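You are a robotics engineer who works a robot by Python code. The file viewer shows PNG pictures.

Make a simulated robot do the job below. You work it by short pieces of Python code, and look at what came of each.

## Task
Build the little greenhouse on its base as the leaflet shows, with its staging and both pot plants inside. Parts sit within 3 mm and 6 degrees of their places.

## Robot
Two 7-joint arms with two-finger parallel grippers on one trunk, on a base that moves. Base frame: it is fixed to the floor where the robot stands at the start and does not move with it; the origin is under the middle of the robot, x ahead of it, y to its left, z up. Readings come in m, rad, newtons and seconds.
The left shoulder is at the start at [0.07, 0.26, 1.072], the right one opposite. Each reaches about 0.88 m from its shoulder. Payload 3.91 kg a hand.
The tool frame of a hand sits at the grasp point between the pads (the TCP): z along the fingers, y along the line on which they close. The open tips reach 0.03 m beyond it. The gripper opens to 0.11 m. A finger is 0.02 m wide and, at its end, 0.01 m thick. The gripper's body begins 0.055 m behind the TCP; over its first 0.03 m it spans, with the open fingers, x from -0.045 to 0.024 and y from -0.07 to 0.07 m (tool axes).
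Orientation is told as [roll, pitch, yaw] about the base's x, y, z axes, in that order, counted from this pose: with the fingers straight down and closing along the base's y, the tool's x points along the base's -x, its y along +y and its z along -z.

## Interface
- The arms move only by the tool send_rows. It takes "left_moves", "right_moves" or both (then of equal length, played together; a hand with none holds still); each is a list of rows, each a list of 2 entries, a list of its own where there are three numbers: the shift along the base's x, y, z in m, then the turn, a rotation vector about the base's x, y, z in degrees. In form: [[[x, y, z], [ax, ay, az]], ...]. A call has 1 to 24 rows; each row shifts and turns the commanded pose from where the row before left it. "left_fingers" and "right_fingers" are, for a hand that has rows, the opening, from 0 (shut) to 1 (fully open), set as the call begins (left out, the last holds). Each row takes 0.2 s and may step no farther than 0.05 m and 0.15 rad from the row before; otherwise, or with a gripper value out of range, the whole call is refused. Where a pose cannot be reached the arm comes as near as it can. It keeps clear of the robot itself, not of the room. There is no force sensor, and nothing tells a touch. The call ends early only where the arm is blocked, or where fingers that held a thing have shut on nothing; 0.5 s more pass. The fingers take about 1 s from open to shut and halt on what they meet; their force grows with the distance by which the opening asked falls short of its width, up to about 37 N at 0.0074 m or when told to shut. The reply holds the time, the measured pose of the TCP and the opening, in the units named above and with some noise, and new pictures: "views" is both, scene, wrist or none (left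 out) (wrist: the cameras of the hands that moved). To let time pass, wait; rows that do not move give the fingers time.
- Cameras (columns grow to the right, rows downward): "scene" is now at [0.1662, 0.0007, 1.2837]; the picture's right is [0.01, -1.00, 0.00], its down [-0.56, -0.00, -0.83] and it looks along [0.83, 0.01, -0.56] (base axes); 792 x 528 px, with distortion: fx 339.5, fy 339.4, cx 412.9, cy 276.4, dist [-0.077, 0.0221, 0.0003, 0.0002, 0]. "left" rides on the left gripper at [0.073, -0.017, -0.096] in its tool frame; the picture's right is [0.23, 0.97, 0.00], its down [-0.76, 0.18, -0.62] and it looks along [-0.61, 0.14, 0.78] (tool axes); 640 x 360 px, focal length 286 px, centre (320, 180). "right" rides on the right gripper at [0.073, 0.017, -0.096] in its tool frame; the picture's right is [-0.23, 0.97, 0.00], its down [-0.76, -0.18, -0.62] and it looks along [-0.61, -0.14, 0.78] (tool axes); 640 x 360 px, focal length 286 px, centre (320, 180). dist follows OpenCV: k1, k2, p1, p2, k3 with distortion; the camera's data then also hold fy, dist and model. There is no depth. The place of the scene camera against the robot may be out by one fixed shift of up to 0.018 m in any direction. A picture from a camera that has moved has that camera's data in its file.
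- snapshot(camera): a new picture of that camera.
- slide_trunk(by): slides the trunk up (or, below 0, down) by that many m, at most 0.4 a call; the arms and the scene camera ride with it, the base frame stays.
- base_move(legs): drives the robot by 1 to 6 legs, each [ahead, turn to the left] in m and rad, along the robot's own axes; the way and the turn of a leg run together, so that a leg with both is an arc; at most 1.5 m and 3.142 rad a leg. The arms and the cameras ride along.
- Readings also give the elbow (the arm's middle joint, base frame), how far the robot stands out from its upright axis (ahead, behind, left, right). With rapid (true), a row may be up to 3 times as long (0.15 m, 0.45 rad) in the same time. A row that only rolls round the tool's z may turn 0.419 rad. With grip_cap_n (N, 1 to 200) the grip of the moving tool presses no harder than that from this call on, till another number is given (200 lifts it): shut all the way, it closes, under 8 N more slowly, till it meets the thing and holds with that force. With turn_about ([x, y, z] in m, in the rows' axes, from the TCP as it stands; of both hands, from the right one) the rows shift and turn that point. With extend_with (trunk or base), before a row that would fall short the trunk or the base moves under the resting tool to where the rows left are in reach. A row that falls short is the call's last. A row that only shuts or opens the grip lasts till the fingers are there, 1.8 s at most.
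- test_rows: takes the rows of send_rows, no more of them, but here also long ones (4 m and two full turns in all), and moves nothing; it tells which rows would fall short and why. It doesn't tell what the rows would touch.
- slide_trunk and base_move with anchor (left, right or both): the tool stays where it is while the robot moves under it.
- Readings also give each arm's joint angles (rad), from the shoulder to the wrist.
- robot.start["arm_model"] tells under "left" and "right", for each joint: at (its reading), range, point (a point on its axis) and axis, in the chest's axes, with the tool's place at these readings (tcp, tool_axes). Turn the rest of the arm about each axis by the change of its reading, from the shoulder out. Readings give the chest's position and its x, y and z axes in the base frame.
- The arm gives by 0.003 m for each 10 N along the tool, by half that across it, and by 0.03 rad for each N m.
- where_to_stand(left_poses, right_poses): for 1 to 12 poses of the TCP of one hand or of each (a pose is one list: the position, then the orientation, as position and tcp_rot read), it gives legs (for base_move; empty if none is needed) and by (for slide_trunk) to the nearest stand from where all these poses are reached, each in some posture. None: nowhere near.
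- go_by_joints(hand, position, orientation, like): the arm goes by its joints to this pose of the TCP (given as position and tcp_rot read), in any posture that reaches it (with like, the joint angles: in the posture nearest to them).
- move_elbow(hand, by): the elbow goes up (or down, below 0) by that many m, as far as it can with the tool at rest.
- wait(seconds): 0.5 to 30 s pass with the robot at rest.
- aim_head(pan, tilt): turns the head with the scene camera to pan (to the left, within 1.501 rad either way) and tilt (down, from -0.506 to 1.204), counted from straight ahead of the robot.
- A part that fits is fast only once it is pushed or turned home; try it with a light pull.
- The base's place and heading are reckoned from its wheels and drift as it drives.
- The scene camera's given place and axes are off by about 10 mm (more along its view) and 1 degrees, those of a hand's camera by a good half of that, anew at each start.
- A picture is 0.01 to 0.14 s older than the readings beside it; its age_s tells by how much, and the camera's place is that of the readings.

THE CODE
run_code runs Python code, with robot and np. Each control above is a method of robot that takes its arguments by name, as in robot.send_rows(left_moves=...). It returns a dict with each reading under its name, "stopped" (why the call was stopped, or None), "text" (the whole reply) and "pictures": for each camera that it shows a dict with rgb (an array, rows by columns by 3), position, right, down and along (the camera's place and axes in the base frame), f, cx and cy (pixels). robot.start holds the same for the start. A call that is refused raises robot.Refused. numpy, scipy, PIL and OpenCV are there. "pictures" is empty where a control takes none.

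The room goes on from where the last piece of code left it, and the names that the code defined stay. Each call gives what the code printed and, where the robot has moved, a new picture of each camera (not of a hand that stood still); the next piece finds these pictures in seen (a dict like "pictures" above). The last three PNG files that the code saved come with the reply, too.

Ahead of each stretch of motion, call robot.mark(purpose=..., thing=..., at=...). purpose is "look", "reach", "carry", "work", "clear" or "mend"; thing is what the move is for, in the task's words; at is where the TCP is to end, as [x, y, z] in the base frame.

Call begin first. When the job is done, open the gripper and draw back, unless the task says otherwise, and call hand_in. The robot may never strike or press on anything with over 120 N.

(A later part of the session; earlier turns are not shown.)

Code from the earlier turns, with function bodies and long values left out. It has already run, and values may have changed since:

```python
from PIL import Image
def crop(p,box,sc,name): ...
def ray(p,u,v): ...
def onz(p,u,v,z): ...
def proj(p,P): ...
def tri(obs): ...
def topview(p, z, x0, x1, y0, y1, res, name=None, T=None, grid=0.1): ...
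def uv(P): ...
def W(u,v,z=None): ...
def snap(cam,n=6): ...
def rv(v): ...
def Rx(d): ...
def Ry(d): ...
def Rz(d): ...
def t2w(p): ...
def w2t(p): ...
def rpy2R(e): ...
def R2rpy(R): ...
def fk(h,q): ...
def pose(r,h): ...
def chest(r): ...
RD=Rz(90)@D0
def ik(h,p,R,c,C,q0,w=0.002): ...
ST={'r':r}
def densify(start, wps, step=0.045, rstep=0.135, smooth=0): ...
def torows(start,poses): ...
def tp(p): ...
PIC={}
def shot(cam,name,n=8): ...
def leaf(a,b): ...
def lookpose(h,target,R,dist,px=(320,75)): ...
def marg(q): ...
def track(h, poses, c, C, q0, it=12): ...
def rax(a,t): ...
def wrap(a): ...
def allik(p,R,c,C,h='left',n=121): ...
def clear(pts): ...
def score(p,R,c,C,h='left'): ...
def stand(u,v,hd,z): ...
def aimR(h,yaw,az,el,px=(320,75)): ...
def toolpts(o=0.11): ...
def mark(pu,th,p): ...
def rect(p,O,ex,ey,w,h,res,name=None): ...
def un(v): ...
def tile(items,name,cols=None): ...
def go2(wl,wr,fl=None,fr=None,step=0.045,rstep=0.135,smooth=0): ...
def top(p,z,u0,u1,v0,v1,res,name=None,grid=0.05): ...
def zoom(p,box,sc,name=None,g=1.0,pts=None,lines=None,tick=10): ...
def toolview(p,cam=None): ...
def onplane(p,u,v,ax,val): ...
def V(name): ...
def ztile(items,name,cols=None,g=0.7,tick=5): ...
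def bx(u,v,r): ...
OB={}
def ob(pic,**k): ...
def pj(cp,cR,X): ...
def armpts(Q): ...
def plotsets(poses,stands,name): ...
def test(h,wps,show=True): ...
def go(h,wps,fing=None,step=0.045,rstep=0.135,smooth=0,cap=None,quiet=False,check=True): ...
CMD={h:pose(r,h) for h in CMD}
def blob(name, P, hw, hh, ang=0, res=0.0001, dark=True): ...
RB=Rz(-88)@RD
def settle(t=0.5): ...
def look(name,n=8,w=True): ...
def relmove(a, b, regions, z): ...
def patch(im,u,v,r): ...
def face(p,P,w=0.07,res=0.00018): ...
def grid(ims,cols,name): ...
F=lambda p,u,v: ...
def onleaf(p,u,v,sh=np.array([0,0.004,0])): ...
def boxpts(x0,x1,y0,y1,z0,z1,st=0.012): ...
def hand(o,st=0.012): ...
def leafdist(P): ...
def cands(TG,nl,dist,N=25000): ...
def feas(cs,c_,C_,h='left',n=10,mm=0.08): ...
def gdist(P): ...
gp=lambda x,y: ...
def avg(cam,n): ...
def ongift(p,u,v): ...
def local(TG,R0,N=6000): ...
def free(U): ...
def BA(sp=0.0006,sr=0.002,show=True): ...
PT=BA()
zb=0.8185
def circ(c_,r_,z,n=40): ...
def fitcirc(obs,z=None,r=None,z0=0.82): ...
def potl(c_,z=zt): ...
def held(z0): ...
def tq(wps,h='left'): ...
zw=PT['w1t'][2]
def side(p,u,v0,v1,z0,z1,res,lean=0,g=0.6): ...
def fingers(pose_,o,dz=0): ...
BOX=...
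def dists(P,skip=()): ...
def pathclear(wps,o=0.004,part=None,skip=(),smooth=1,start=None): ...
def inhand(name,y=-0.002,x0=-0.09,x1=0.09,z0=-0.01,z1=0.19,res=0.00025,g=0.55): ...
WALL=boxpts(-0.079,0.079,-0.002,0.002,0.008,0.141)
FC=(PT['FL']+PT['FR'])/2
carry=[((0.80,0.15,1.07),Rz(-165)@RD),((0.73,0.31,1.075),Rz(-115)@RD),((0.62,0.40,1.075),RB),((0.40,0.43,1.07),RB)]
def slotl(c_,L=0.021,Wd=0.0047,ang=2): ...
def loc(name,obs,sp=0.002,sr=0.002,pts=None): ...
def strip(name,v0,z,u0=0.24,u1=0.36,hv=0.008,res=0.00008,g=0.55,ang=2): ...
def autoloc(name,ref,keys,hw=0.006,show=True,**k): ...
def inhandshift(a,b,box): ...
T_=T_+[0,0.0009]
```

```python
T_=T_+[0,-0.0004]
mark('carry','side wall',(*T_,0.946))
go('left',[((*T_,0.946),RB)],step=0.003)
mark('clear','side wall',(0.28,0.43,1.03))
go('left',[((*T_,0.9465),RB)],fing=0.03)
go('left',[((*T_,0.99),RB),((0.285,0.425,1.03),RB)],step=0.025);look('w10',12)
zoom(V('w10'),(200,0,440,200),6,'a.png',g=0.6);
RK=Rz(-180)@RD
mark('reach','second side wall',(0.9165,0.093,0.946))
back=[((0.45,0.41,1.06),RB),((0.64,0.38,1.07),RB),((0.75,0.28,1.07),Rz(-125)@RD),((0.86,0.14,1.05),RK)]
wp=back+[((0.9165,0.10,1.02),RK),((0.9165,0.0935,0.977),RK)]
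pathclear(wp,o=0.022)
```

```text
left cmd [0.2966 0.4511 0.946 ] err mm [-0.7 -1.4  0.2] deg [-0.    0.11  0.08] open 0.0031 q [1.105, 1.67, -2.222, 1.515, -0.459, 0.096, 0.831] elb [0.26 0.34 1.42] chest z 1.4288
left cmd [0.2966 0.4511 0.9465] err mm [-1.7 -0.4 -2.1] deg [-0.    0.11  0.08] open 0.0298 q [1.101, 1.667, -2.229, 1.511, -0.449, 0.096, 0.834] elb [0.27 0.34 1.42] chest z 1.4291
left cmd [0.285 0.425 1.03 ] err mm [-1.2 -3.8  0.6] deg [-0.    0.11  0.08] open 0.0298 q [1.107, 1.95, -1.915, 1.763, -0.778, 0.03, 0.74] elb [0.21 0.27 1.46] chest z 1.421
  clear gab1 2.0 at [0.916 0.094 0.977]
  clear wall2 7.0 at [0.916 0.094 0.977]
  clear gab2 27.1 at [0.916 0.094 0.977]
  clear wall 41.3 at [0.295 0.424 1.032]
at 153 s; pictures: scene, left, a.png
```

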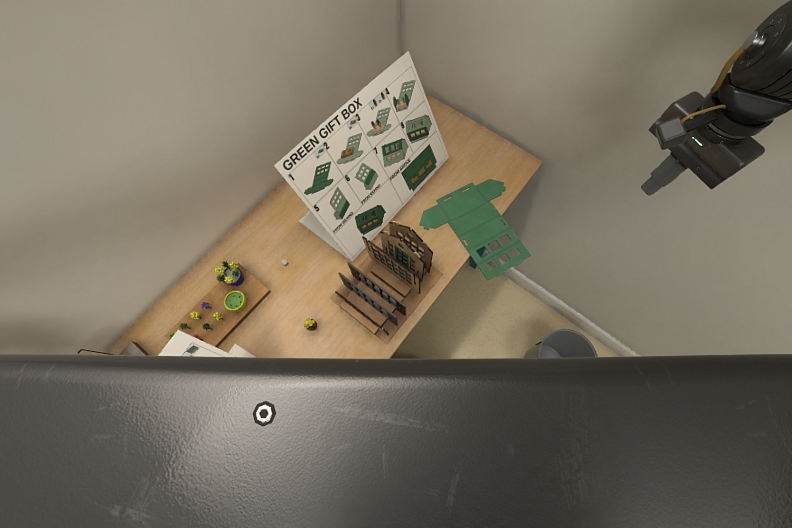

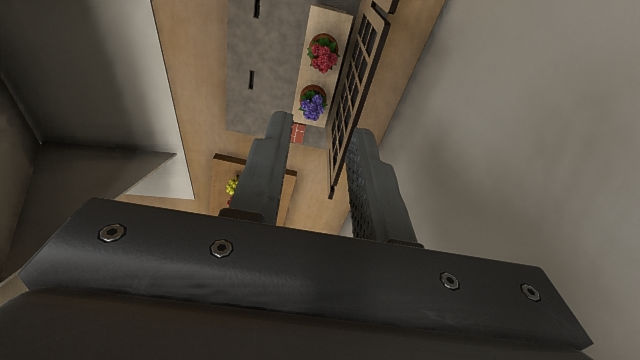

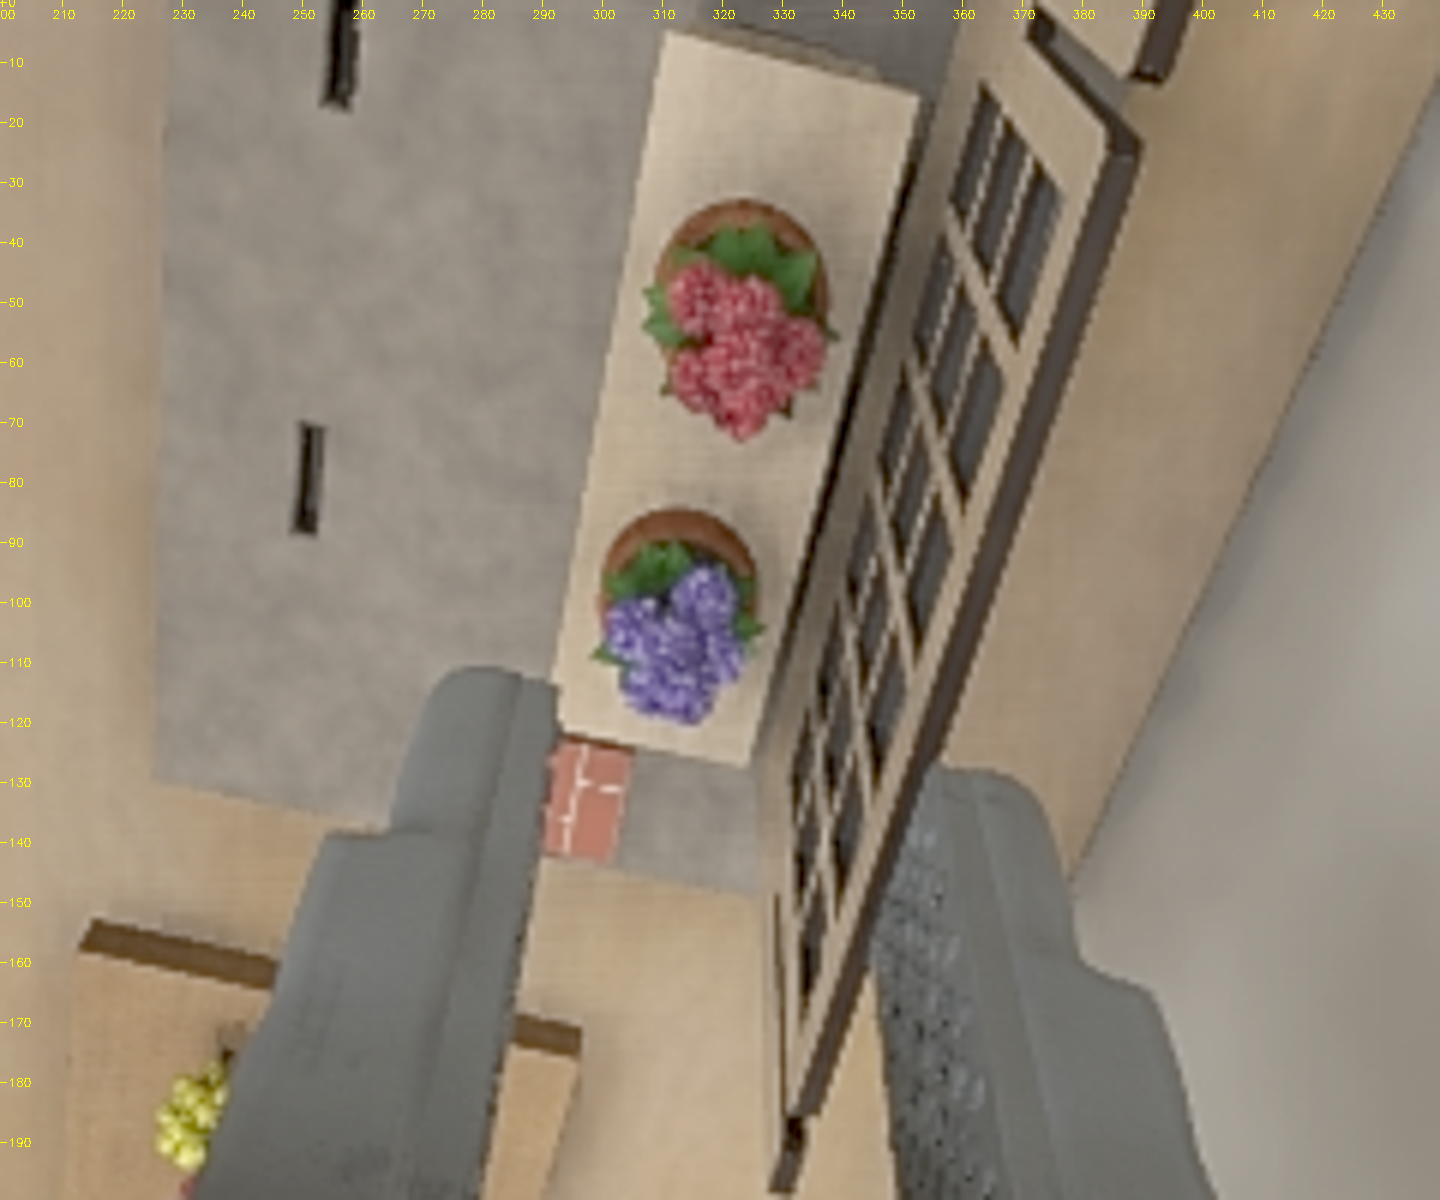

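```python
o=dict(NR=blob('w10',PT['NR'],0.016,0.007)[0],Bpm=(225.2,129.3),Smm=(310.5,4.8),Smp=(352.8,15.8),Spp=(324.3,127.4));ob('w10',**o);loc('w10',o)
for u_,v_ in((388.7,19),(331.9,188.5),(330,198)): print(onz(V('w10'),u_,v_,0.939))
ztile([(V('r3'),(400,0,560,230),5),(V('r2'),(370,90,450,230),8)],'a.png',g=0.5,tick=10)
```

```text
w10 off mm [-1.04 -2.86  1.52] deg [-0.02 -0.02  0.04] res [ 0.2  0.1  0.1  0.2 -0.2  0.   0.2 -0.3 -0.5  0. ]
[0.231  0.4498 0.939 ]
[0.3663 0.4535 0.939 ]
[0.3775 0.4549 0.939 ]
at 153 s; pictures: a.png
```

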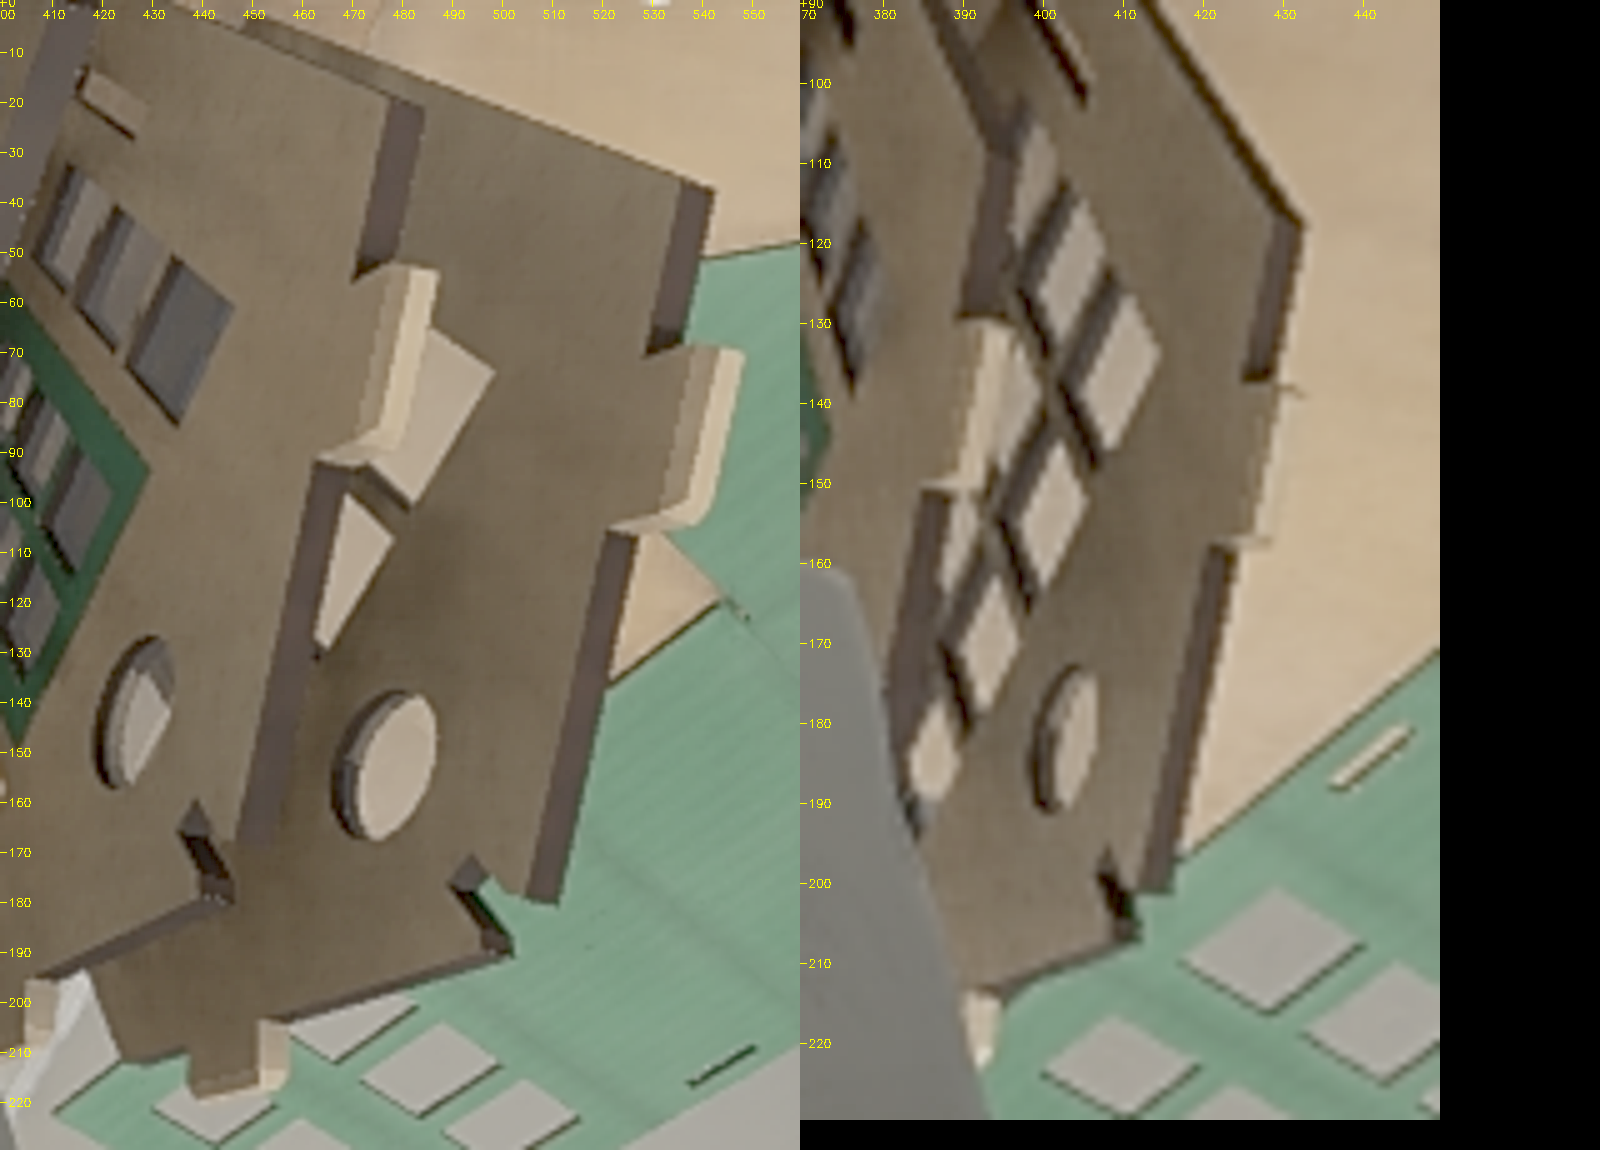

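```python
ob('r3',g1e=(481,20),g2e=(539,36),g1t2=(466,92),g2t2=(524.3,106),g2a=(507.7,180),g2a2=(499,190),g1a=(450,168.5),w1f=(306.3,226.3))
ob('r2',g1t2=(386.5,151),g2t2=(422.3,158),g2a=(414,201),g2a2=(410.3,207));ob('r1',w1f=(165.5,198.7))
ztile([(V('s1'),(105,30,235,100),10),(V('r3'),(190,110,245,180),9)],'a.png',cols=1,g=0.5,tick=5)
```

```text
at 153 s; pictures: a.png
```

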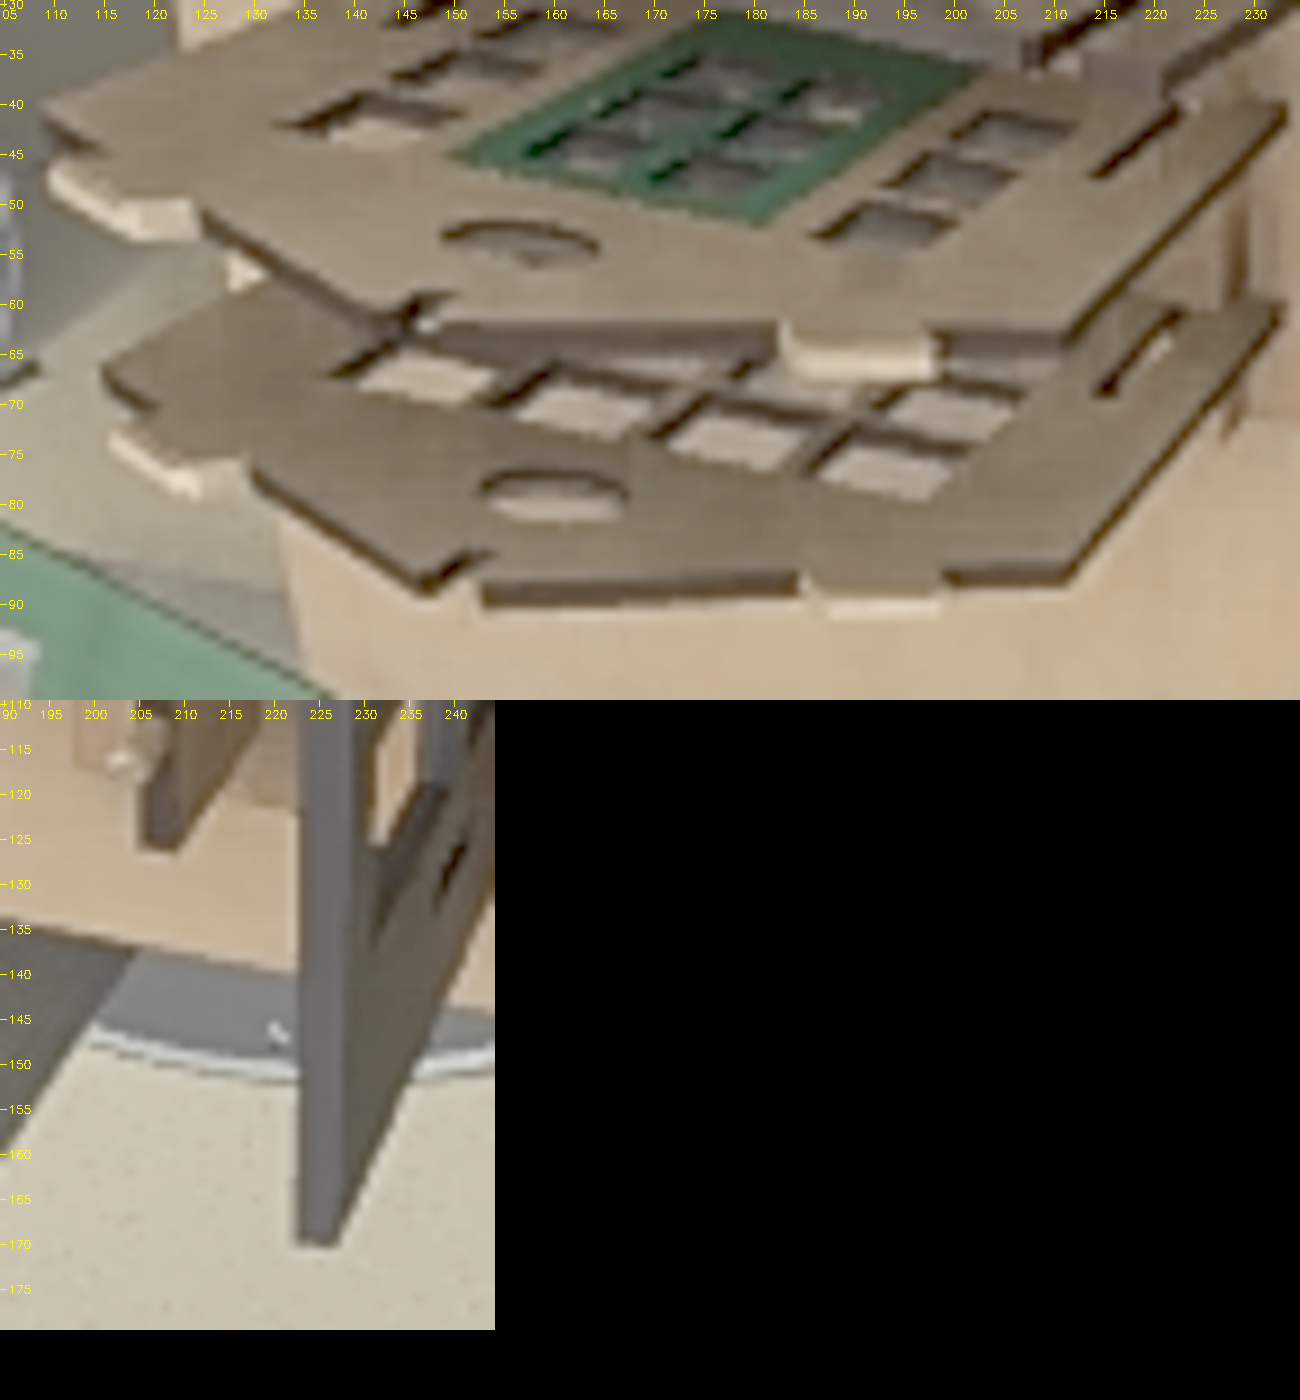

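```python
ob('s1',g1e=(210.8,64),g2e=(211.3,87.2),g1t2=(182.5,63.3),g2t2=(184.5,88),g2a=(152.5,89.2),g2a2=(146.5,88.5),g1a=(148.5,63),g1f=(108.7,41.5),g2f=(114.6,67))
ob('r3',rf1a=(224.5,170.3),rg1=(206.9,126.3),peg1=(202.8,116.3))
PT.update(BA(sp=0.001))
for n in('w1t','w1f','w2t','g1e','g1t2','g1a','g2e','g2t2','g2a','g2a2','rf1a','rg1','rg2','peg1','NL','NR','FL','FR','Tmm'): print(n,PT[n],tri([(V(k),*OB[n][k]) for k in OB[n]])[1])
```

```text
b15 [ 0.47 -1.13 -0.01] [0.05 0.06 0.05] maxres 0.43
b2 [-0.26 -0.24 -0.48] [-0.01 -0.03  0.  ] maxres 0.65
b3 [1.25 0.06 1.74] [-0.01 -0.03  0.07] maxres 0.35
b5 [ 0.04  1.01 -0.09] [ 0.    0.01 -0.02] maxres 0.18
b8 [-0.82  0.72 -0.72] [ 0.03  0.02 -0.03] maxres 0.35
b9 [ 0.33  0.27 -0.9 ] [ 0.02  0.01 -0.  ] maxres 0.22
p1 [0.37 0.22 1.81] [-0.03 -0.19 -0.1 ] maxres 0.82
p2 [ 0.09 -0.88  2.02] [-0.06 -0.03 -0.02] maxres 0.43
p7 [ 0.25  0.2  -1.62] [ 0.    0.05 -0.04] maxres 0.31
r1 [0.01 1.2  1.1 ] [ 0.05 -0.01  0.01] maxres 0.63
r2 [-0.34 -0.12 -0.51] [ 0.01  0.   -0.03] maxres 0.5
r3 [-0.01 -1.79 -0.54] [-0.08 -0.03  0.09] maxres 0.46
s1 [ 1.4   0.45 -0.74] [ 0.03  0.   -0.02] maxres 0.86
s2 [1.29 2.33 0.26] [ 0.02 -0.01 -0.  ] maxres 0.19
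s3 [-0.48  0.09  0.79] [-0.    0.    0.01] maxres 0.09
w1 [-0.3   1.42 -0.51] [0.04 0.05 0.05] maxres 0.41
w10 [-0.67 -2.74  0.41] [-0.07 -0.    0.  ] maxres 0.38
cam [-0.16  1.79 -4.37] +- [0.53 0.44 1.01] [0.52 0.06 0.56] +- [0.13 0.13 0.15] fing [0.5171 0.7726 0.1376]
w1t [0.8931 0.172  0.9392] [0.0002, 0.0001, 0.0003]
w1f [0.8928 0.0156 0.9395] [0.0, 0.0]
w2t [0.9088 0.1735 0.9452] [0.0002, 0.0002]
g1e [0.9472 0.156  0.9255] [0.0004, 0.0002, 0.0001]
g1t2 [0.9459 0.1293 0.9471] [0.0001, 0.0001, 0.0001]
g1a [0.9451 0.1007 0.9687] [0.0, 0.0]
g2e [0.9769 0.1561 0.9269] [0.0002, 0.0002, 0.0001]
g2t2 [0.9766 0.1291 0.9466] [0.0, 0.0, 0.0001]
g2a [0.9774 0.0992 0.9661] [0.0001, 0.0003, 0.0003]
g2a2 [0.9775 0.0923 0.9657] [0.0001, 0.0001, 0.0001]
rf1a [0.8233 0.0107 0.8881] [0.0003, 0.0001, 0.0002]
rg1 [0.7921 0.014  0.8321] [0.0001, 0.0001, 0.0001]
rg2 [0.7922 0.1743 0.832 ] [0.0005, 0.0005]
peg1 [0.7916 0.0283 0.8406] [0.0001, 0.0007, 0.0006]
NL [0.2638 0.3533 0.8184] [0.0002, 0.0002, 0.0001, 0.0001, 0.0002]
NR [0.3358 0.3558 0.8184] [0.0001, 0.0002, 0.0001, 0.0002, 0.0003, 0.0002]
FL [0.26   0.4491 0.8184] [0.0005, 0.0002, 0.0002, 0.0002]
FR [0.3318 0.4513 0.8184] [0.0002, 0.0001, 0.0002]
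Tmm [0.2108 0.3247 0.8011] [0.0001, 0.0001]
at 153 s; pictures: none, as the robot has not moved
```

```python
BOX['gab1']=(0.943,0.95,0.03,0.157,0.8,0.968);BOX['fwall']=(0.217,0.376,0.445,0.457,0.8,0.94)
wp=back+[((0.9135,0.10,1.02),RK),((0.9135,0.0945,0.977),RK)]
go('left',wp,fing=0.018,smooth=1);look('r6')
autoloc('r6','r3',['rf1a','rg1','g1a','g2a','g1e','g2e','g1t2'],hw=0.005)
zoom(V('r6'),(240,0,500,230),5,'a.png',g=0.55,lines=[fingers(PIC['r6']['fit'],0.018,0.008),[[(0.9097,0.171,zw),(0.9097,0.0135,zw)]]]);
```

```text
left cmd [0.9135 0.0945 0.977 ] err mm [-1.8  2.7  0.1] deg [ 0.17  0.29 -0.17] open 0.0182 q [1.391, 0.072, -2.007, 1.73, -1.157, -0.244, 0.981] elb [0.8  0.28 1.34] chest z 1.422
no match g1a 0.23
no match g2a 0.78
no match g1t2 0.75
r6 off mm [-2.53  0.99  2.24] deg [ 0.38 -0.39  0.19] res [ 0.8 -0.8 -0.  -0.7 -4.7  2.   4.4 -1.2]
at 158 s; pictures: scene, left, a.png
```

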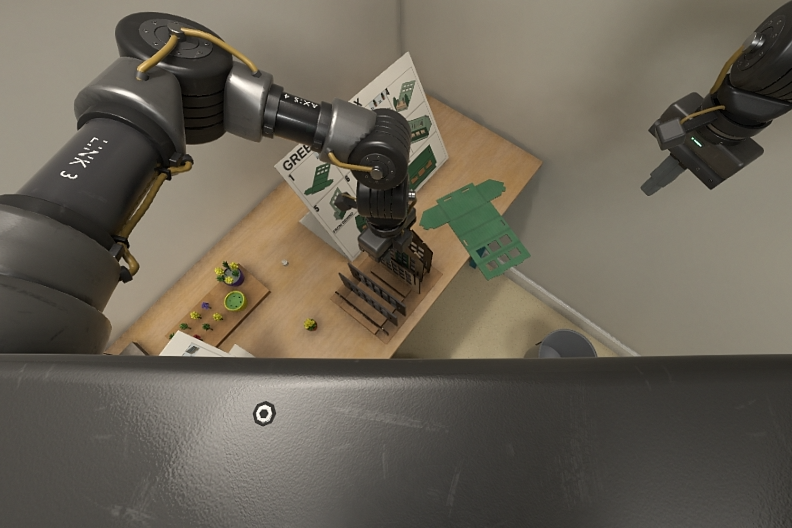

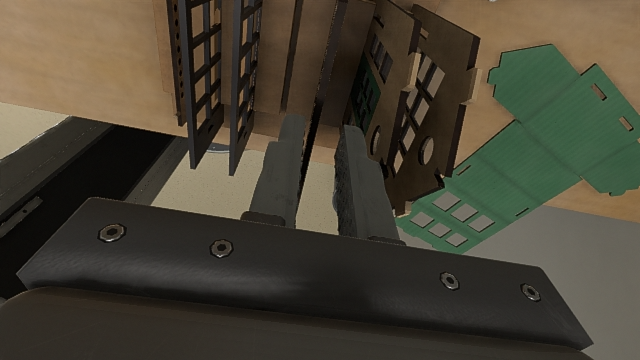

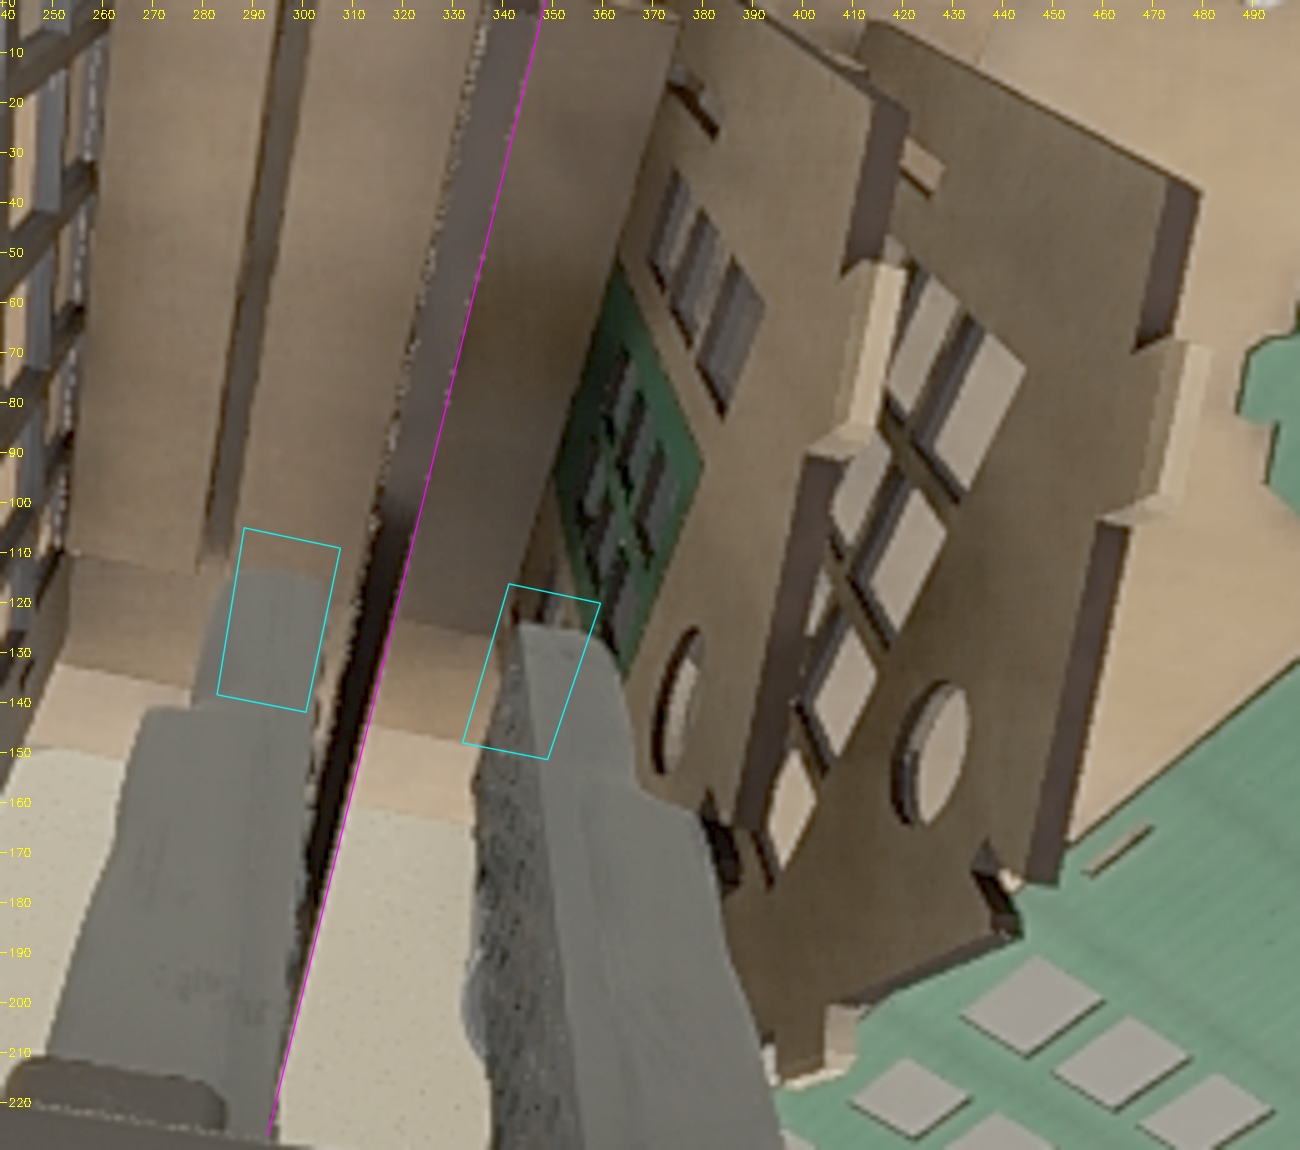

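```python
o=dict(g1e=(417.5,20),g2e=(476.3,37),g1t2=(403.7,91),g2t2=(462,104.3),g2a=(447.5,176.3),g1a=(388.8,165.3));ob('r6',**o);loc('r6',o)
dv=PIC['r6']['fit'][0][1]-0.0938
G=np.array([0.9152,0.0945-0.7*dv,0.946]);print(G)
go('left',[((0.9132,G[1],0.962),RK),(G,RK)],step=0.008)
go('left',[(G,RK)],fing=0.0,cap=25)
mark('carry','second side wall',(0.30,0.3545,0.947))
go('left',[(G+[0,0,0.02],RK),(G+[-0.012,0,0.07],RK),(G+[-0.025,0.005,0.116],RK)],step=0.022);look('r7',12)
inhandshift('w9','r7',(333,10,353,50));grid([inhand(k,x0=-0.05,x1=0.07,z1=0.16,res=0.00018) for k in('w9','r7')],2,'a.png')
BOX.pop('wall2');NC=(PT['NL']+PT['NR'])/2;FC=(PT['FL']+PT['FR'])/2;print(NC,FC)
```

```text
r6 off mm [-0.81  3.01  2.08] deg [ 0.04 -0.07 -0.01] res [ 0.7  0.7 -0.2 -0.6 -0.2 -0.2  0.3  0.1  0.1  0.1 -0.6 -0. ]
[0.9152 0.0919 0.946 ]
left cmd [0.9152 0.0919 0.946 ] err mm [ 1.  -0.1 -2.3] deg [ 0.17  0.23 -0.17] open 0.0182 q [1.325, 0.049, -2.037, 1.634, -1.112, -0.272, 0.913] elb [0.8  0.27 1.31] chest z 1.4218
left cmd [0.9152 0.0919 0.946 ] err mm [ 0.9 -0.1 -2.5] deg [ 0.17  0.29 -0.17] open 0.0031 q [1.325, 0.049, -2.037, 1.632, -1.112, -0.272, 0.911] elb [0.8  0.27 1.31] chest z 1.4218
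left cmd [0.8902 0.0969 1.062 ] err mm [ 0.2 -1.3 -1. ] deg [ 0.11  0.17 -0.17] open 0.0031 q [1.597, 0.106, -1.972, 2.002, -1.197, -0.138, 1.199] elb [0.8  0.29 1.42] chest z 1.4188
in hand px -0.17 0.67 0.89
[0.2998 0.3546 0.8184] [0.2959 0.4502 0.8184]
at 163 s; pictures: scene, left, a.png
```

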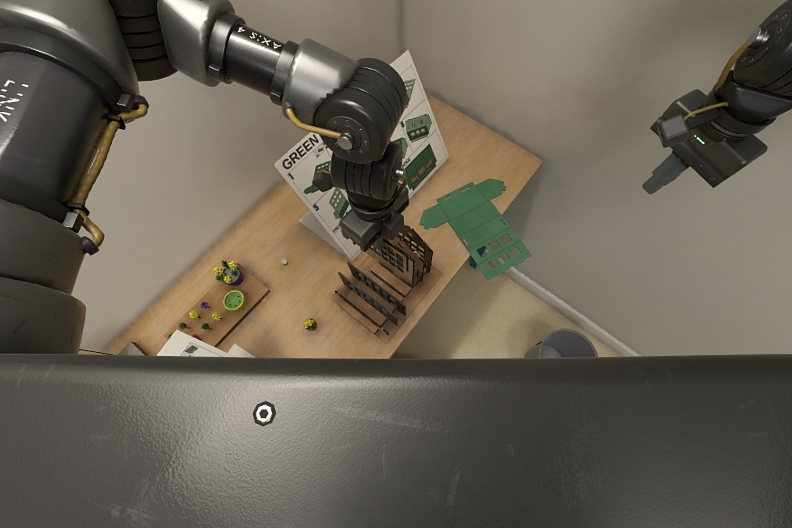

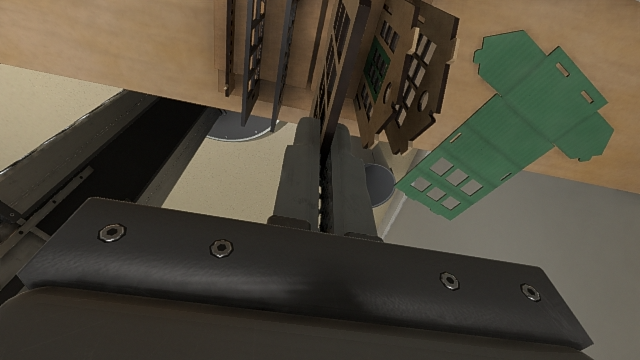

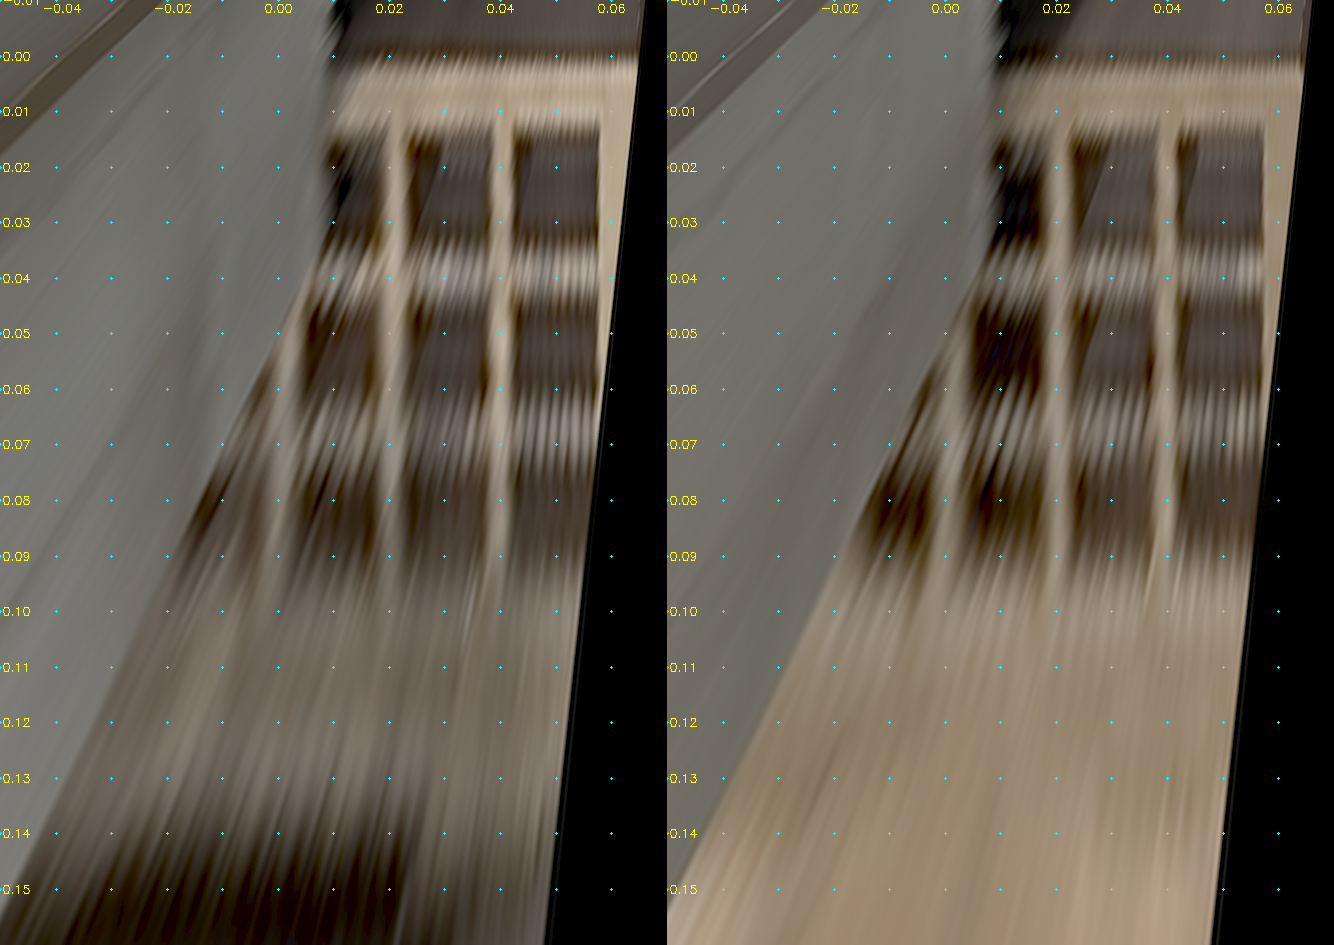

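```python
T_=np.array([0.3008,0.3557])
wp=carry[:3]+[((0.42,0.37,1.06),RB),((0.32,0.357,1.03),RB),((*T_,0.99),RB),((*T_,0.962),RB)]
assert pathclear(wp,part=WALL,skip=('base','table'))>0.01
go('left',wp,smooth=1,step=0.04);look('w11',12)
autoloc('w11','w1',['Bpm'],hw=0.012)
zoom(V('w11'),(270,0,520,220),5,'b.png',g=0.55,lines=[[slotl(PT[k]) for k in('NL','NR')]],pts=[PT[k] for k in('Smm','Smp','Spm','Spp','K1','K2','Bpp')])
PIC['w11'].pop('fit');grid([strip('w11',NC[1],zb),strip('p7',NC[1],zb)],1,'a.png')
```

```text
clear vase 17.8 at [0.538 0.388 1.069]
  clear stems 27.9 at [0.365 0.363 1.042]
  clear roof2 35.3 at [0.865 0.112 1.064]
  clear roof1 37.7 at [0.84  0.128 1.066]
left cmd [0.3008 0.3557 0.962 ] err mm [-3.1 -0.1 -1.1] deg [ 0.06  0.06 -0.21] open 0.0031 q [1.698, 2.07, -2.412, 1.84, -0.873, -0.239, 0.651] elb [0.18 0.22 1.38] chest z 1.4227
w11 off mm [-1.64  2.74 -1.31] deg [0.02 0.02 0.01] res [ 0.1 -0.1]
at 169 s; pictures: scene, left, b.png, a.png
```

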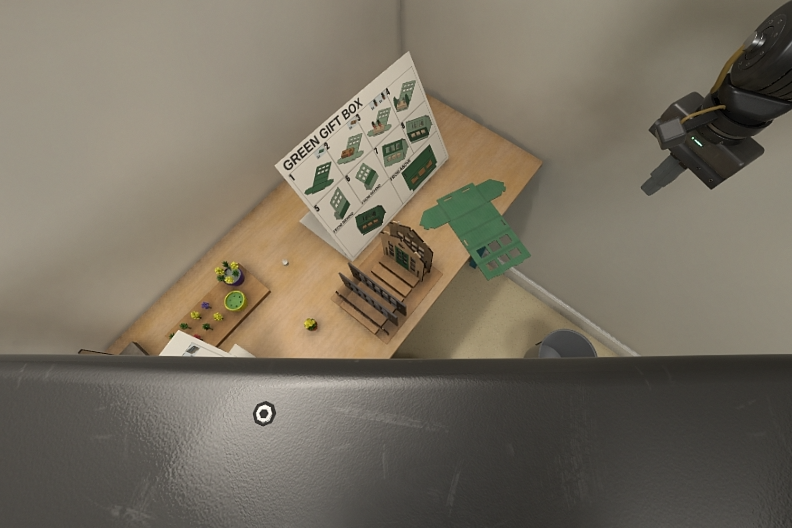

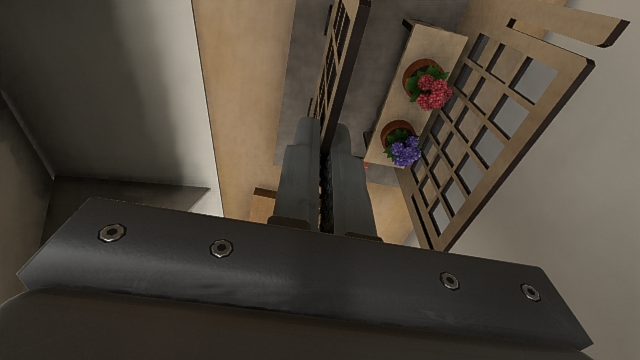

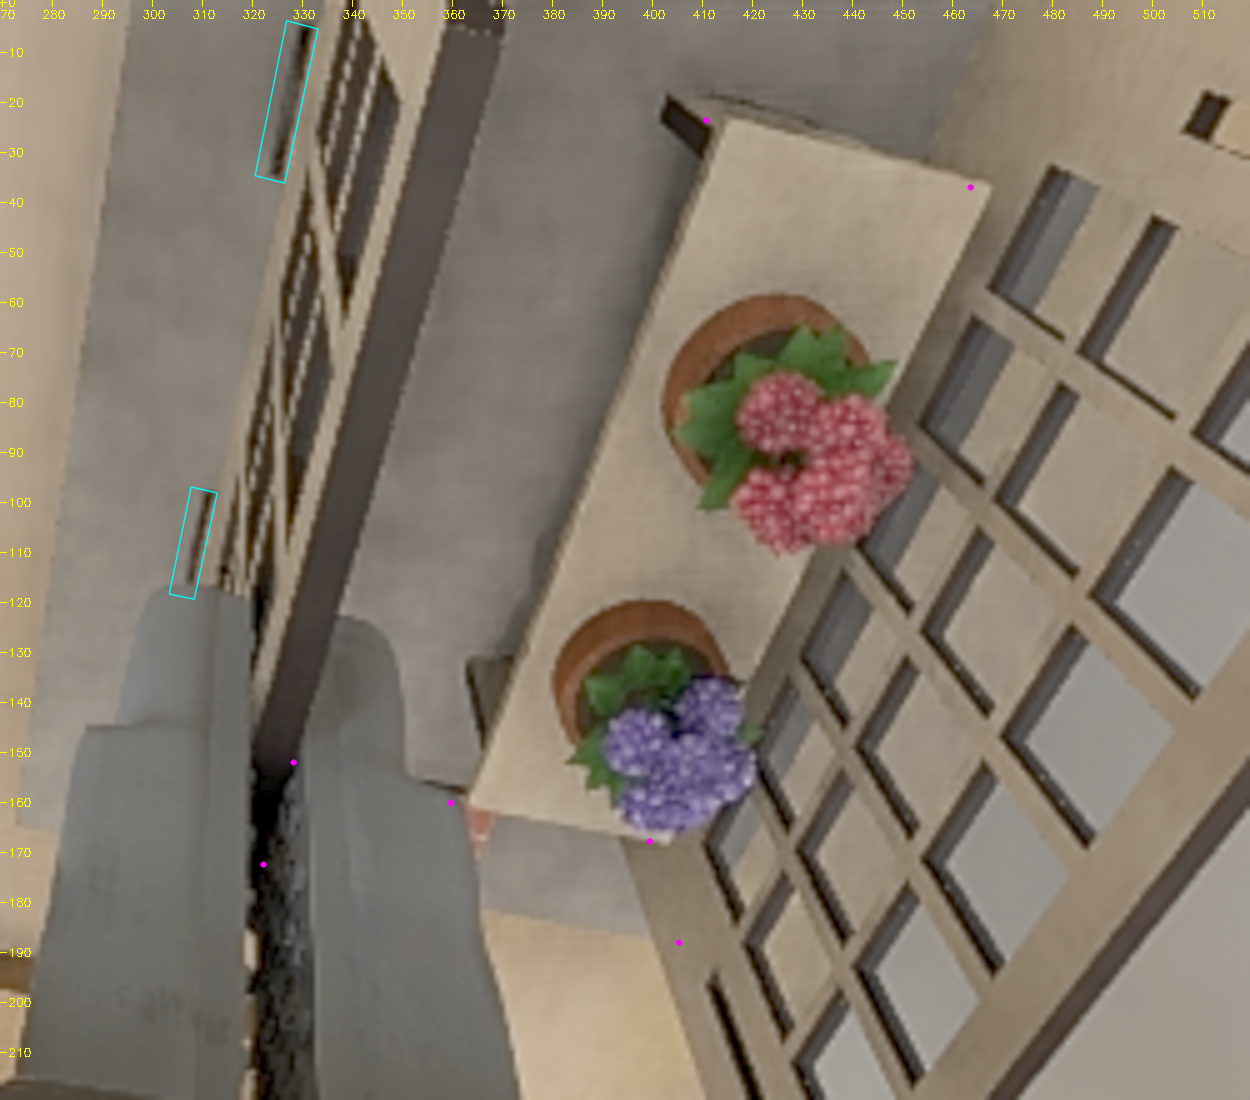

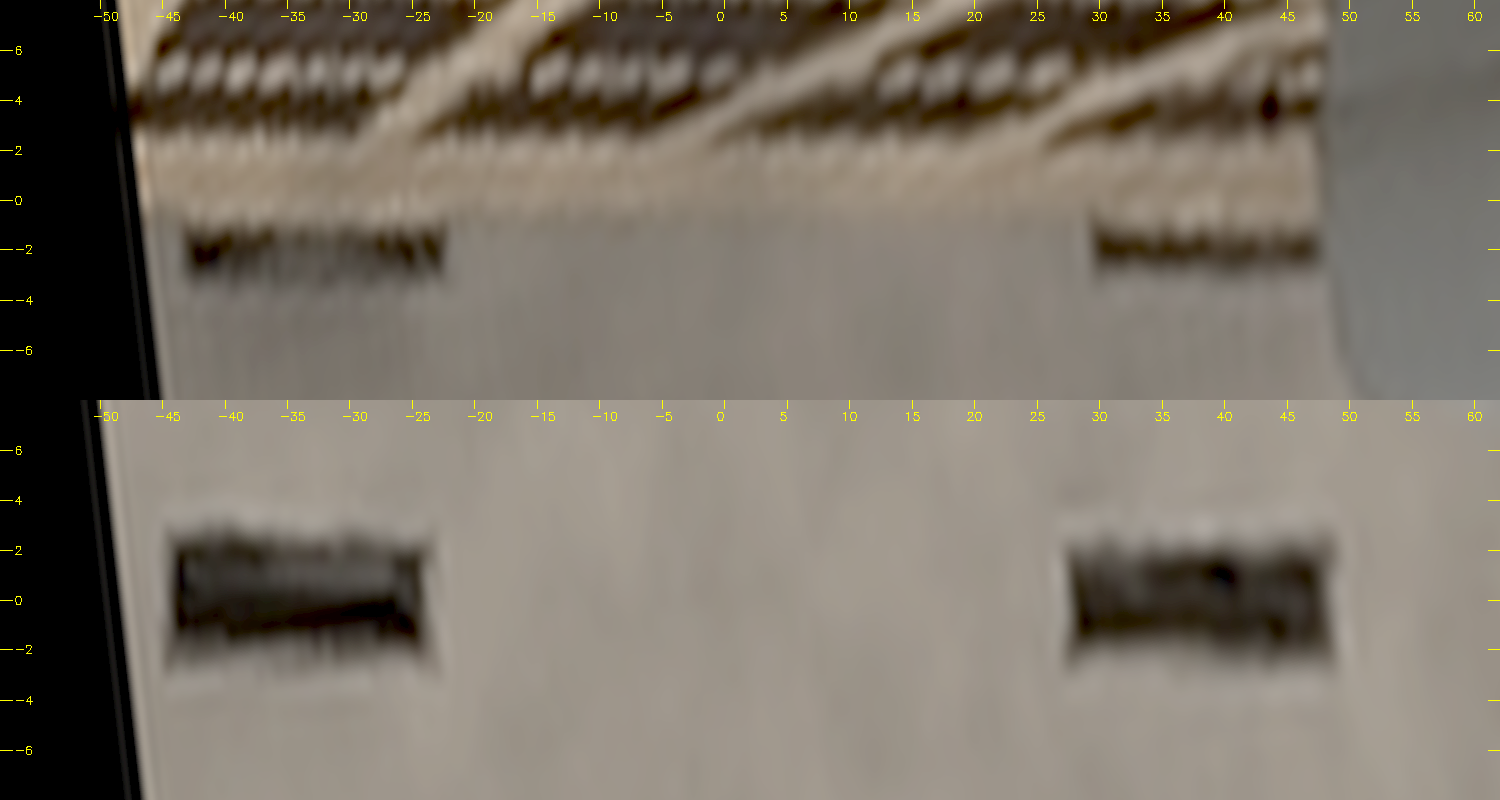

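```python
import inspect
T_=np.array([0.3016,0.3543])
go('left',[(np.r_[T_,0.9602],RB)])
look('w12')
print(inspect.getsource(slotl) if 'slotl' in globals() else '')
a=strip('w11',NC[1],zb);b=strip('w12',NC[1],zb)
Image.fromarray(np.vstack([a,b])).save('a.png')
```

```text
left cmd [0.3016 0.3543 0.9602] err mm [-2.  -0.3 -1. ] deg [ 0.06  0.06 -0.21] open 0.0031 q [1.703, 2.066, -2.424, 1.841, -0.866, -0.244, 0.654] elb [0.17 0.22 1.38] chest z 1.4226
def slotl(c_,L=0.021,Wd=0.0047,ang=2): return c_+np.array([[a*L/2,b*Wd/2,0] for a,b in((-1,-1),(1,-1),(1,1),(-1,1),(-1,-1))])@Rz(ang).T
at 170 s; pictures: scene, a.png
```

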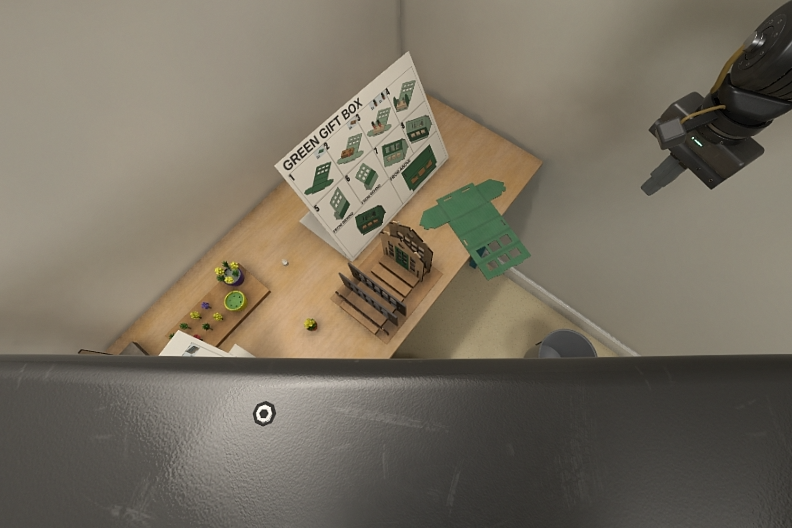

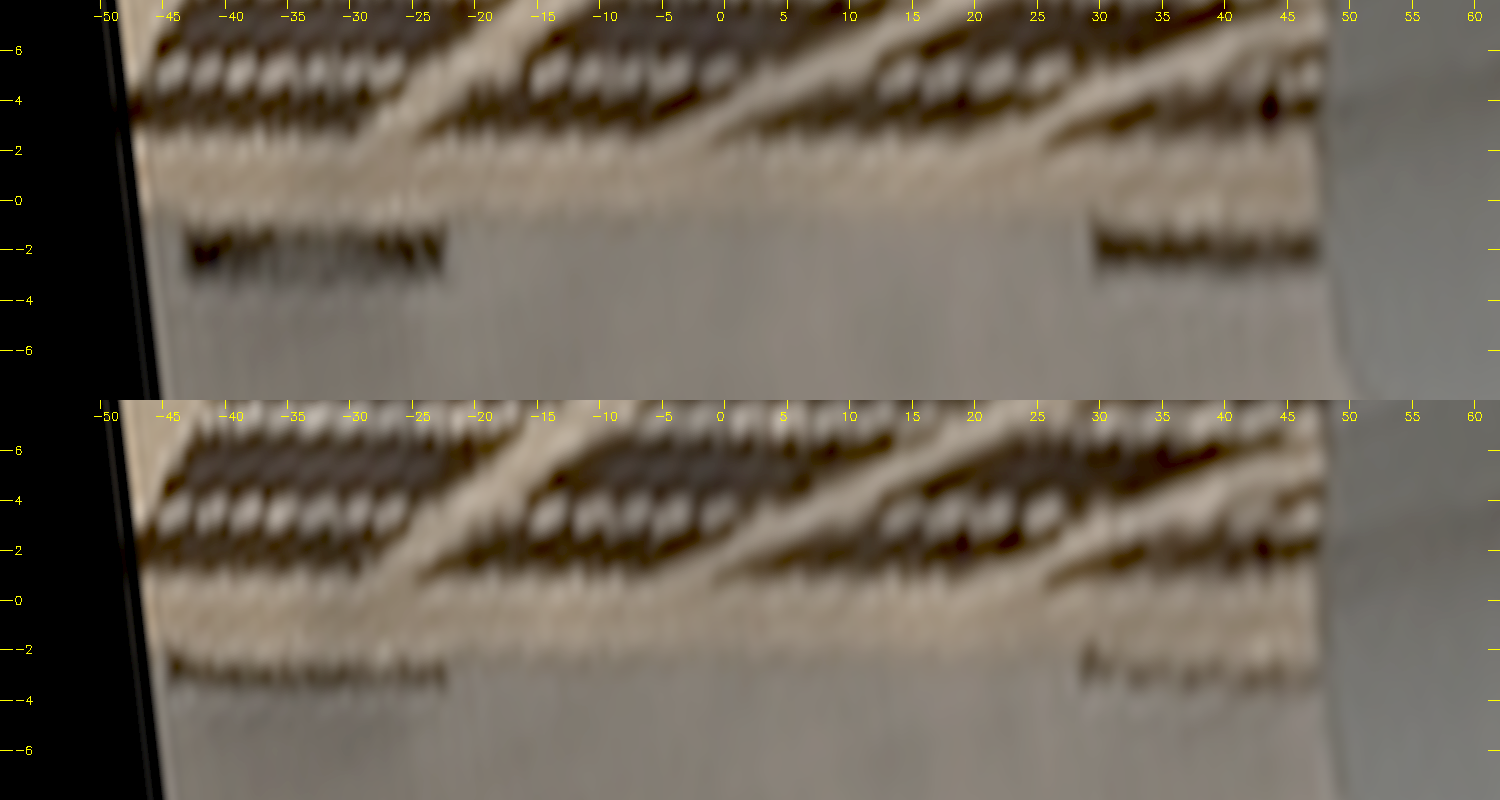

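```python
go('left',[(np.r_[T_,0.955],RB)],step=0.003)
look('w13')
q=ST['r'];print(pose(q,'left')[0]-CMD['left'][0])
a=strip('w12',NC[1],zb);b=strip('w13',NC[1],zb)
Image.fromarray(np.vstack([a,b])).save('a.png')
```

```text
left cmd [0.3016 0.3543 0.955 ] err mm [-1.2 -2.  -1.2] deg [ 0.22  0.24 -0.15] open 0.0031 q [1.716, 2.065, -2.45, 1.834, -0.85, -0.25, 0.651] elb [0.18 0.23 1.38] chest z 1.4226
[-0.001  -0.0021 -0.0012]
at 171 s; pictures: scene, left, a.png
```

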